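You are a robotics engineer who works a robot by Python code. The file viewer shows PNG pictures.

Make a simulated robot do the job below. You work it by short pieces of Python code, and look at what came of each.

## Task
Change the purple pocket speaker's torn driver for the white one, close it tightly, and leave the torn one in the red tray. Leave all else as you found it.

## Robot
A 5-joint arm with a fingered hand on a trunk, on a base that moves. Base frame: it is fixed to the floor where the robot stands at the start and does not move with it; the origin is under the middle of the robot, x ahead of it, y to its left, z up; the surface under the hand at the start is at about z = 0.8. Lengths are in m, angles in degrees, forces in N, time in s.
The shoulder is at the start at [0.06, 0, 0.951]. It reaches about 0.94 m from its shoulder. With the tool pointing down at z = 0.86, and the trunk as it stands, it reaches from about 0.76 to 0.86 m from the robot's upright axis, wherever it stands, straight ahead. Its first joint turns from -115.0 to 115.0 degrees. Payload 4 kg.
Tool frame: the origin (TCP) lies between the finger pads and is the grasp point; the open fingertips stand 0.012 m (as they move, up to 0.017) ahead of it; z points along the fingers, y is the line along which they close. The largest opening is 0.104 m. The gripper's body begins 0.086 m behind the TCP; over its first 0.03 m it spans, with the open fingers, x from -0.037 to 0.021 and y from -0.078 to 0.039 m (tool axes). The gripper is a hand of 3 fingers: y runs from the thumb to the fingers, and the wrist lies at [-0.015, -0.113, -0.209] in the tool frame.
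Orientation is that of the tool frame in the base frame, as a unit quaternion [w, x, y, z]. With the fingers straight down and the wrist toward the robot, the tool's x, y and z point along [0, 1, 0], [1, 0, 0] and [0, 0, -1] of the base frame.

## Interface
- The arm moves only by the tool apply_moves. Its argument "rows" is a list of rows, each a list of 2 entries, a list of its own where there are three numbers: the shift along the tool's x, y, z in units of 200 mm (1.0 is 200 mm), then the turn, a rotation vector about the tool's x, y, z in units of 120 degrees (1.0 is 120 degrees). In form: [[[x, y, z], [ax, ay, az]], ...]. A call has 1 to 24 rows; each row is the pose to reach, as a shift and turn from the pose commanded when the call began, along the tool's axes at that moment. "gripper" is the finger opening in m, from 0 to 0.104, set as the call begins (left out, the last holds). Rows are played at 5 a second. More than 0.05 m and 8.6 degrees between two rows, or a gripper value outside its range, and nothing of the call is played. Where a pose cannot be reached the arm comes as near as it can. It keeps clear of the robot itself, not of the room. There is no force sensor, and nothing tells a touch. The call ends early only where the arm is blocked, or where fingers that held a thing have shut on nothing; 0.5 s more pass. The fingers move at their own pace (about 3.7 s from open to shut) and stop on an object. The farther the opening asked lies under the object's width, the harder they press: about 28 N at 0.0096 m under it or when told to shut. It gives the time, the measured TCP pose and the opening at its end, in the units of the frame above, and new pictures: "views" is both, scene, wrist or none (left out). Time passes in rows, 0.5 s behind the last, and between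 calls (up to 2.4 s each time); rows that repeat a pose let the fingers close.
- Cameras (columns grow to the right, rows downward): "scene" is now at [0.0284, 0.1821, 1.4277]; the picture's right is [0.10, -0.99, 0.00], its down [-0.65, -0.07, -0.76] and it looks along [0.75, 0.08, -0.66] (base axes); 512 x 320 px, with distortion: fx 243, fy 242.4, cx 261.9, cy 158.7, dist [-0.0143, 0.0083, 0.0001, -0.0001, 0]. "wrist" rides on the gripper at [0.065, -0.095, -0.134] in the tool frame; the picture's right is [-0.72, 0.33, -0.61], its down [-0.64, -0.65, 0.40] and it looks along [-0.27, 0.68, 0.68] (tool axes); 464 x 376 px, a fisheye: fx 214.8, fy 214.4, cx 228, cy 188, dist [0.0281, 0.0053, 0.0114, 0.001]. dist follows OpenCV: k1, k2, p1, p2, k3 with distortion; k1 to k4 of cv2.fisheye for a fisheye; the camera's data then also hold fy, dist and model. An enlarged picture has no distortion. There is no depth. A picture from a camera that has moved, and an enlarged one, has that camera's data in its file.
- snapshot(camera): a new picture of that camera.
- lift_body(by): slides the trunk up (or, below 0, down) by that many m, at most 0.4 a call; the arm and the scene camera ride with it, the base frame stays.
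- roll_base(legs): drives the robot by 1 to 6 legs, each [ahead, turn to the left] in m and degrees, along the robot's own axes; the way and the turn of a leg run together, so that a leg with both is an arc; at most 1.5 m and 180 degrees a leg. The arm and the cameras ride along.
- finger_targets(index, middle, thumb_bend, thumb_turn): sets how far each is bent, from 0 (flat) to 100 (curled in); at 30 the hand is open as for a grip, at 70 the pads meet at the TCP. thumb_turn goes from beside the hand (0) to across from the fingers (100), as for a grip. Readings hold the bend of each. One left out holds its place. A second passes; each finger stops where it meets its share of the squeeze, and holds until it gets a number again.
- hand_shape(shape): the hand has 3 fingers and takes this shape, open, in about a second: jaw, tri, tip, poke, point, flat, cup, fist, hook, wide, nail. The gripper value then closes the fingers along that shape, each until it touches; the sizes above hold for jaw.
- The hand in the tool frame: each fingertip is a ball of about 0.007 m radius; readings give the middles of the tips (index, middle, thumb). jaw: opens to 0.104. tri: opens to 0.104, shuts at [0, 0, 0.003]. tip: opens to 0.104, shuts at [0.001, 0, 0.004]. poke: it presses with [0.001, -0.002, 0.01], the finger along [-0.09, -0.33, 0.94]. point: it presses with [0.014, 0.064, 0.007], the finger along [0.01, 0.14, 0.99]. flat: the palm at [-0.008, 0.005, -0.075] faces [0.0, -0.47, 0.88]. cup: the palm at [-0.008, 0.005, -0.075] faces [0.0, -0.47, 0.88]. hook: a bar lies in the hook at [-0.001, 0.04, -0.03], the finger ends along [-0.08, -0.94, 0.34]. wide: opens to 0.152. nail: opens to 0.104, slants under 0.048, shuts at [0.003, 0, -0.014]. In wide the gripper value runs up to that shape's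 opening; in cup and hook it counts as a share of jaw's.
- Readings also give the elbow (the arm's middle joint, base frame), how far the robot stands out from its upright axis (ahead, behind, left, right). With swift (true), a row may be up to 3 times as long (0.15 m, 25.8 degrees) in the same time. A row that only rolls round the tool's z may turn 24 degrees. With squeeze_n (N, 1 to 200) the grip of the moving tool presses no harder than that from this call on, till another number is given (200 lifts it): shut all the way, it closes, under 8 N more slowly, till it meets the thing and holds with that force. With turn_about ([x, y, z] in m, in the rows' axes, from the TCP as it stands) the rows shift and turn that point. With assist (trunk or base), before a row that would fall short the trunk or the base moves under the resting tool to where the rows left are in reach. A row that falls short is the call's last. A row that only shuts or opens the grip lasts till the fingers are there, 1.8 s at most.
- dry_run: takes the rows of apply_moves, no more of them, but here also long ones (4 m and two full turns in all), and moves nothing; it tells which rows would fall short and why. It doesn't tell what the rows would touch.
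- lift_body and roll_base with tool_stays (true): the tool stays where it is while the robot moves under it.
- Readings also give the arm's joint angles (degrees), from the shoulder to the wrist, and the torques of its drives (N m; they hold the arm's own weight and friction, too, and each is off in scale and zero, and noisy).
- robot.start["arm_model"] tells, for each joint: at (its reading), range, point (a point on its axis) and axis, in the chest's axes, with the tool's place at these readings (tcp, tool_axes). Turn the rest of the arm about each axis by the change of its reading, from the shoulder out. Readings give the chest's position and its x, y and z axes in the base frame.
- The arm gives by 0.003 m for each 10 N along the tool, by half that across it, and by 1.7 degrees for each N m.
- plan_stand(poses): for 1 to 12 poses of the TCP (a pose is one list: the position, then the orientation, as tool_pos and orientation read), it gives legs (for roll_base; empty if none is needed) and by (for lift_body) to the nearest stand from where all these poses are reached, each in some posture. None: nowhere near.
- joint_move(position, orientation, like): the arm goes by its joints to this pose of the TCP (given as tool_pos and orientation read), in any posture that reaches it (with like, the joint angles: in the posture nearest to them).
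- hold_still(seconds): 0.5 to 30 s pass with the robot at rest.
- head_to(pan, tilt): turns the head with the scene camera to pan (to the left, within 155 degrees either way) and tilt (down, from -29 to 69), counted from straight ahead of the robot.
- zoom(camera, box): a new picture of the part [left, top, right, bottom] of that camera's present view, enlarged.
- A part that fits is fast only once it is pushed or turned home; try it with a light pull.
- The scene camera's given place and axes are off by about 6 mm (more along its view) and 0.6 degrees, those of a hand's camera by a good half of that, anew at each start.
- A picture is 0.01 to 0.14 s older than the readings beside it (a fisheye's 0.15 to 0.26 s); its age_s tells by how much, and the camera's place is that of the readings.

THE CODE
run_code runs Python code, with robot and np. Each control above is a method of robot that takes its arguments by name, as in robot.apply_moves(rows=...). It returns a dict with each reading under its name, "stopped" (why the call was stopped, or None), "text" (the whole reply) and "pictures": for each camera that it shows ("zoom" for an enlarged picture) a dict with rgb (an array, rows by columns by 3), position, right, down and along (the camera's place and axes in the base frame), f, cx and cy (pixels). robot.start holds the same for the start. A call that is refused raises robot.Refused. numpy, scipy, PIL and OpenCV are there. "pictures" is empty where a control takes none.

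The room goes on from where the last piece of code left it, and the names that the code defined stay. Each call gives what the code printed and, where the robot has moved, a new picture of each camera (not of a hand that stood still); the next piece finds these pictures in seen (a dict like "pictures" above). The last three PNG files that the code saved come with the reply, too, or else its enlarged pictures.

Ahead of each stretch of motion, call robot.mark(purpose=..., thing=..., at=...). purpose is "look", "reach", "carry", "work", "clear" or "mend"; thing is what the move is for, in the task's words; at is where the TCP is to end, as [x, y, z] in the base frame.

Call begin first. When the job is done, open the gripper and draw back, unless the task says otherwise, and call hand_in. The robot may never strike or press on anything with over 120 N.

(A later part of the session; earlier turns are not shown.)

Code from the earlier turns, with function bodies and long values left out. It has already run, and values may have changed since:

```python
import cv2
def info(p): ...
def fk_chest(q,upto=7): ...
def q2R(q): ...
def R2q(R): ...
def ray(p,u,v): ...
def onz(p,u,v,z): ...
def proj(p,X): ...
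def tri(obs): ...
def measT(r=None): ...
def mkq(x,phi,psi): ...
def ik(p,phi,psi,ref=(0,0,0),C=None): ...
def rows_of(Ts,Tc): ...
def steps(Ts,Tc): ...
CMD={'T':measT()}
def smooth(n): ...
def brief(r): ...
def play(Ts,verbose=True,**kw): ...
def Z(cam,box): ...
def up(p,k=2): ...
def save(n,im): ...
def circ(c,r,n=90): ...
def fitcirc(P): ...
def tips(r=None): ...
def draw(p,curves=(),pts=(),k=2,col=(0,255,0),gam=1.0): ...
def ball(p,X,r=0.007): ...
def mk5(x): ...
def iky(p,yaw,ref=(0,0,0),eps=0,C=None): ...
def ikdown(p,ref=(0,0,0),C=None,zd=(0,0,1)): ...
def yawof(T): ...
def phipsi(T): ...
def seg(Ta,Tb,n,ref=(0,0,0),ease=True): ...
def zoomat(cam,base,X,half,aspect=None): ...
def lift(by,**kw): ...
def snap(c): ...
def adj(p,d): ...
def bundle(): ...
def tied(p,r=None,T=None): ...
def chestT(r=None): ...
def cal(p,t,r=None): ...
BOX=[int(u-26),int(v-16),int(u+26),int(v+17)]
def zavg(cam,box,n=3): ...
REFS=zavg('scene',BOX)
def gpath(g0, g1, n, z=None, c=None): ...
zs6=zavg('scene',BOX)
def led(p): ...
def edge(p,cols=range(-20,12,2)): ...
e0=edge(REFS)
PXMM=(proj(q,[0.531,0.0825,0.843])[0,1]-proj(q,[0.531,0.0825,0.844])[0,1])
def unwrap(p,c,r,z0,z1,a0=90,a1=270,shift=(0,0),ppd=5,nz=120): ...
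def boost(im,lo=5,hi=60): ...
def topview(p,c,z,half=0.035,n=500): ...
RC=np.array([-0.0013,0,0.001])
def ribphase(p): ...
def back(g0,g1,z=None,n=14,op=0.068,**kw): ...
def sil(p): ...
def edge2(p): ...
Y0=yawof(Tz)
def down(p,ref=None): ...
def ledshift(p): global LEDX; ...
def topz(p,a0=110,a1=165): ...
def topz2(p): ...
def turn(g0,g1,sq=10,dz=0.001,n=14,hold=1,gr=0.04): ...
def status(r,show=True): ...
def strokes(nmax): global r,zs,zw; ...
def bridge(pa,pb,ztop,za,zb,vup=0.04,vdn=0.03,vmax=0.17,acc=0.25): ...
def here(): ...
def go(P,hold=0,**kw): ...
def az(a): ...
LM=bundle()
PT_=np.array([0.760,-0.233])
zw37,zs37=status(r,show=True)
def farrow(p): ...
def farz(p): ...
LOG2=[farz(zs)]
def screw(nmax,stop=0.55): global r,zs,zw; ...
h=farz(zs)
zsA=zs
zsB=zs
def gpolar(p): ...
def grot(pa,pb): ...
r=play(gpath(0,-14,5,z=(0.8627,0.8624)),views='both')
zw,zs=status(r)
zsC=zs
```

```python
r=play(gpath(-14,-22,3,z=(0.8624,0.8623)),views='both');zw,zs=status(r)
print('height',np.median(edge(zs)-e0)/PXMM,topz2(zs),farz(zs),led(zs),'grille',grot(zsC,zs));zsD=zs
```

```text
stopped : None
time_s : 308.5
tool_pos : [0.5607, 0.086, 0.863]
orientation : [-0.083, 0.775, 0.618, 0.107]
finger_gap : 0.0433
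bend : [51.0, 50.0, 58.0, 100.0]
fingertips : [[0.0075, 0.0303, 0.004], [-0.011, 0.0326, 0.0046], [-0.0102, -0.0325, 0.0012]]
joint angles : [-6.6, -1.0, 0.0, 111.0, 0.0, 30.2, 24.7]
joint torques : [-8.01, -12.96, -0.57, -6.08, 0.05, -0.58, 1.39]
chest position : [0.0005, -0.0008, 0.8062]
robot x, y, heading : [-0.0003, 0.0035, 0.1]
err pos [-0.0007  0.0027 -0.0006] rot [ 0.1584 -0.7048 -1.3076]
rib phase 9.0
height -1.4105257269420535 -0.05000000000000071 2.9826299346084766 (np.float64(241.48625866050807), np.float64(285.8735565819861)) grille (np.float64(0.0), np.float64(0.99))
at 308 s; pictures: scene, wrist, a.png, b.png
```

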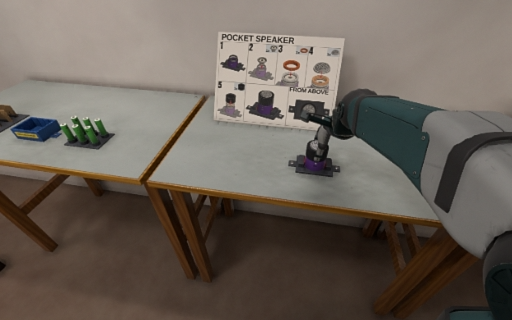

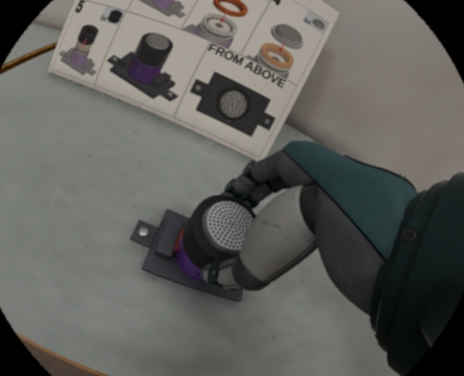

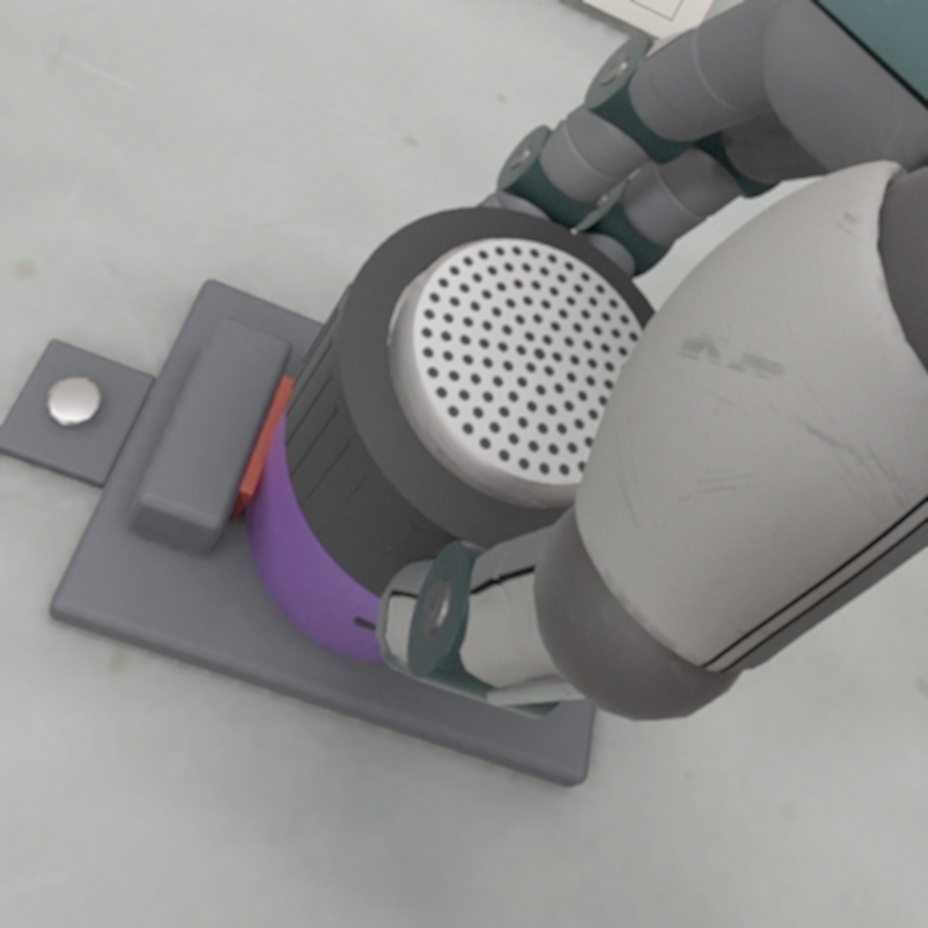

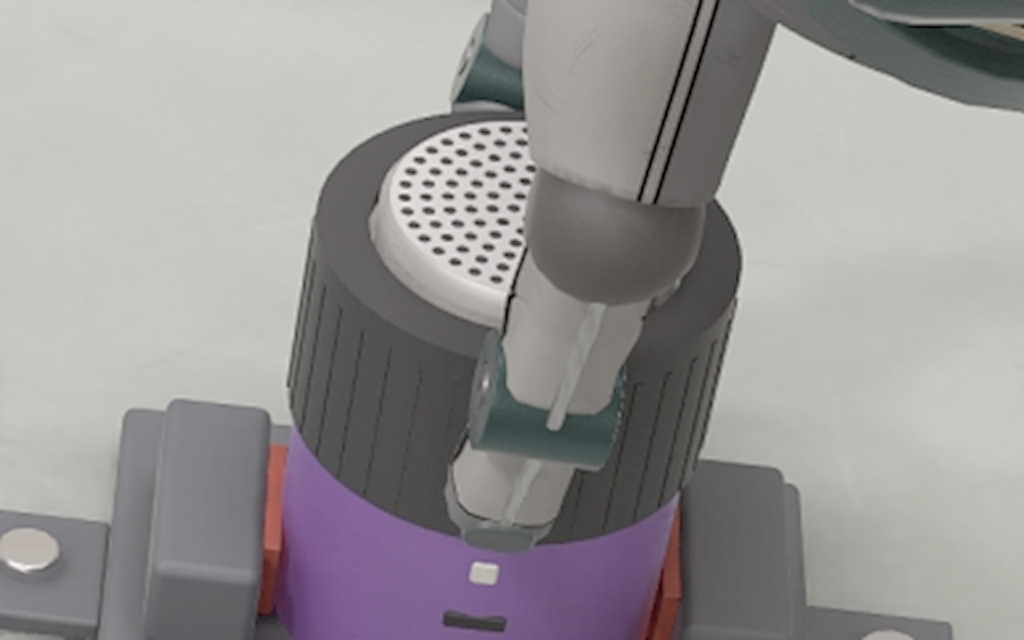

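```python
robot.mark(purpose='clear',thing='pocket speaker',at=[0.55,0.06,0.99])
p0=here();pend=np.array([0.55,0.06,0.99])
Ts=[CMD['T'].copy()]*4
for s in smooth(10):
    p=p0+(pend-p0)*np.array([max(0,s-0.3)**2/0.49]*2+[s]);Ts.append(iky(p,Y0-22,RC)[0])
print(steps(Ts,CMD['T']).max(0),robot.dry_run(rows=rows_of(Ts,CMD['T']))['text'])
r=play(Ts,gripper=0.09,views='both')
S=r['pictures']['scene'];W=r['pictures']['wrist']
zsE=zavg('scene',BOX);print('height',farz(zsE),np.median(edge(zsE)-e0)/PXMM,ribphase(zsE),led(zsE),sil(zsE))
save('a.png',np.hstack([draw(REFS,gam=0.55,k=3)[120:960,400:1170],draw(zsE,gam=0.55,k=3)[120:960,400:1170]]))
save('b.png',up(zoomat('scene',S,[*PT_,0.815],18)));save('c.png',up(zoomat('wrist',W,[*PT_,0.815],45)))
```

```text
[0.0162 0.4285] every row is in reach
fingertips at the last pose, as now bent (base frame): [[0.583, 0.061, 0.988], [0.581, 0.044, 0.984], [0.517, 0.06, 0.986]]
stopped : None
time_s : 312.6
tool_pos : [0.5516, 0.0633, 0.99]
orientation : [-0.077, 0.784, 0.608, 0.1]
finger_gap : 0.0906
bend : [35.0, 35.0, 36.0, 98.0]
fingertips : [[0.0058, 0.0522, 0.0041], [-0.0111, 0.0527, 0.0045], [-0.0001, -0.0529, 0.003]]
joint angles : [-4.0, -4.4, 0.0, 93.7, 0.0, 51.2, 23.2]
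joint torques : [0.81, -12.03, -0.65, -6.43, 0.12, -0.74, 0.26]
chest position : [0.0005, -0.0, 0.8062]
robot x, y, heading : [-0.0003, 0.0035, 0.1]
err pos [ 0.0014  0.0023 -0.0013] rot [-0.1047  0.2347  0.2089]
height -0.16170885187636688 -0.11284205815535316 2.667674844295039 (np.float64(245.91308274071565), np.float64(285.74455356135)) [-88.2 -89.7 -91.3 -92.9 -94.7 -96.3 -97.8]
at 313 s; pictures: scene, wrist, a.png, b.png, c.png
```

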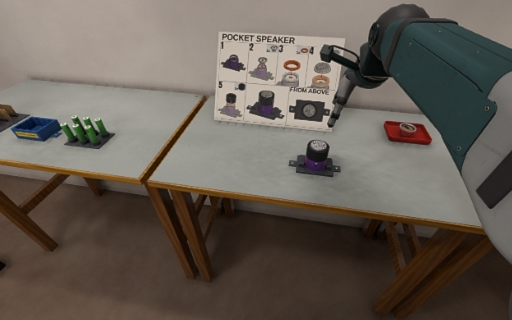

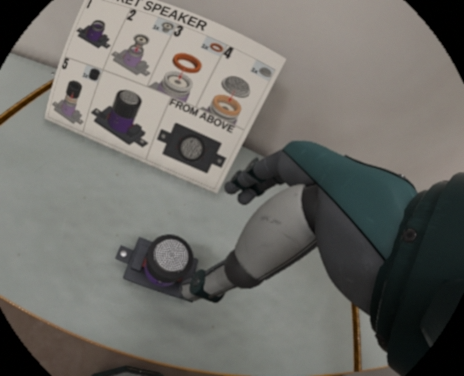

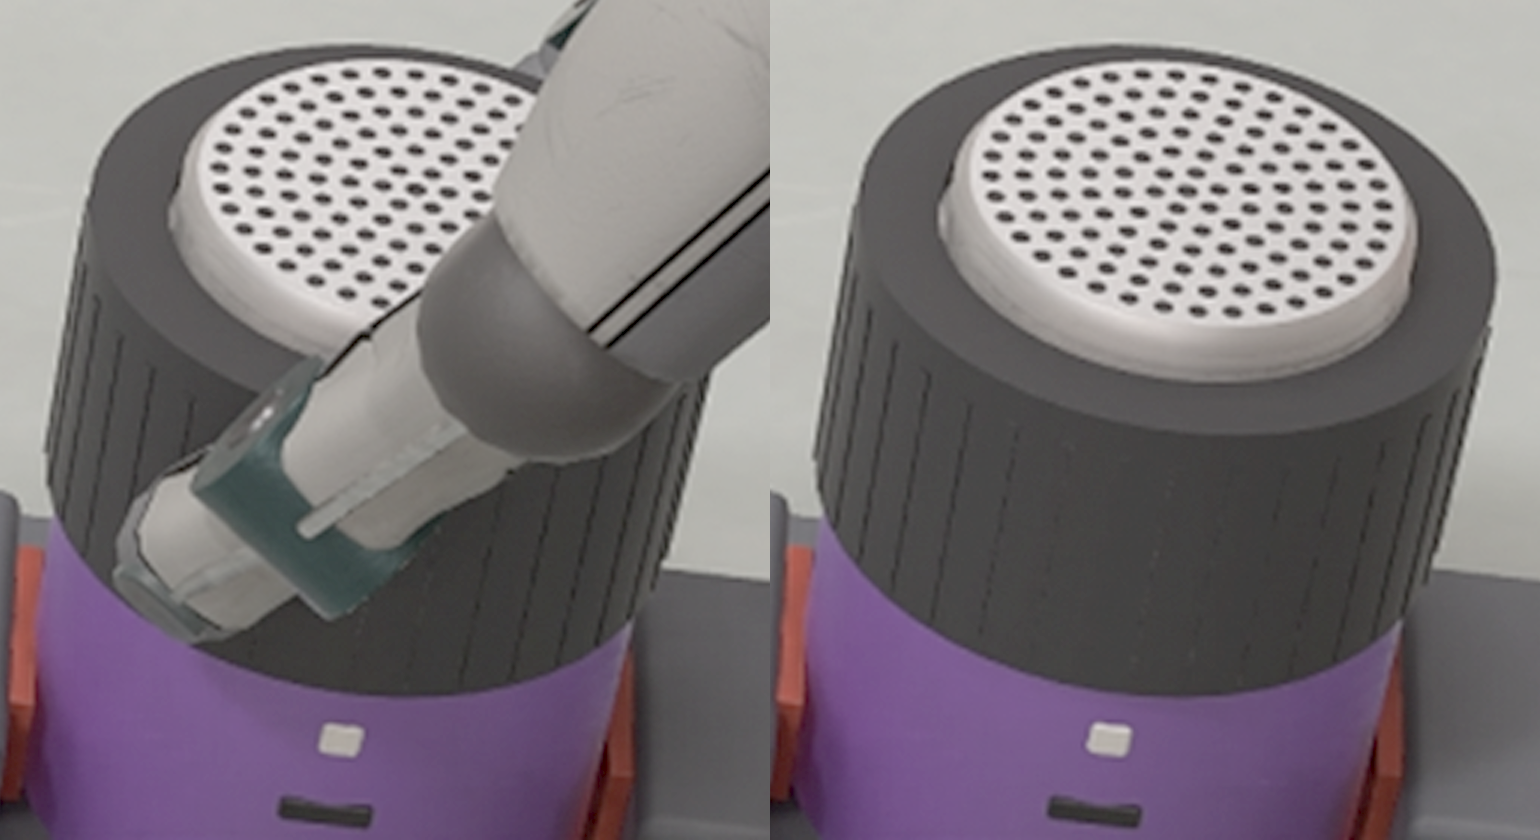

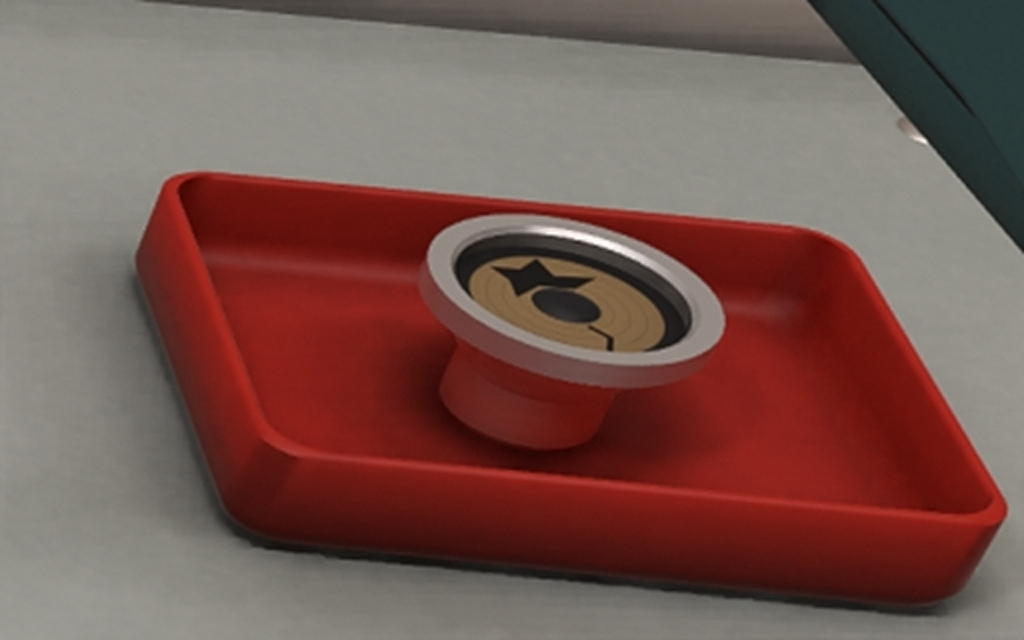

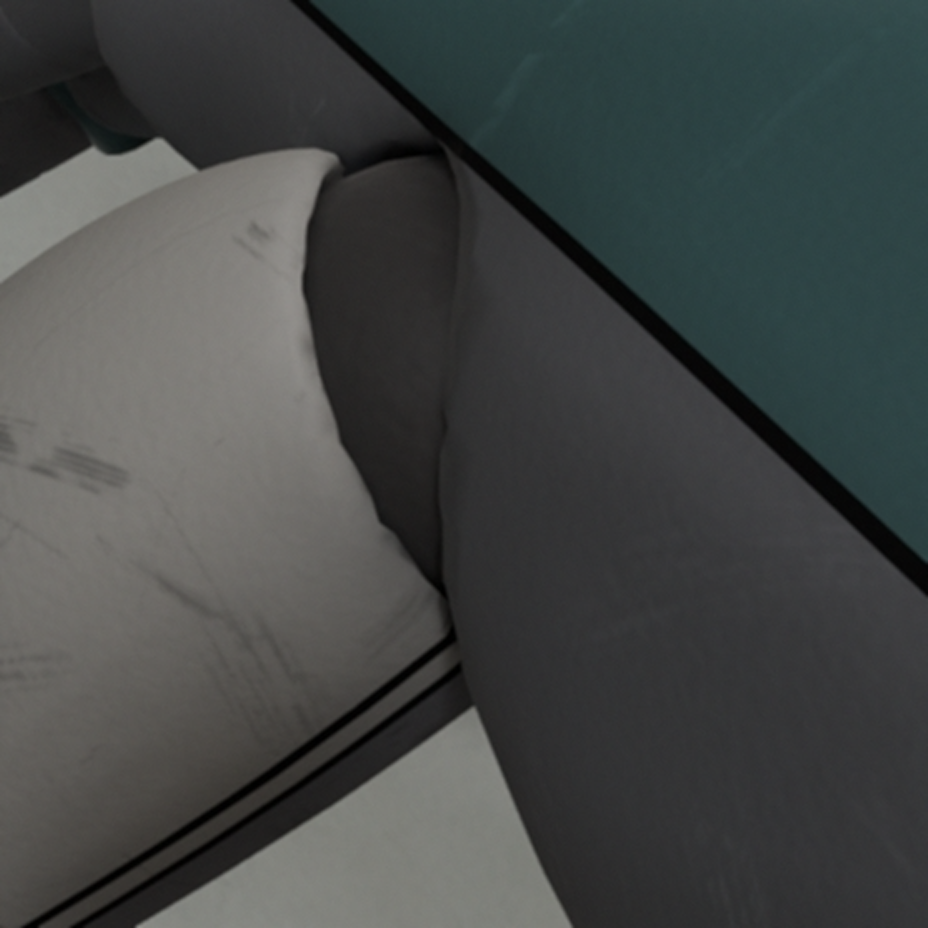

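Request:
hand_in()

```text
Handed in.
```

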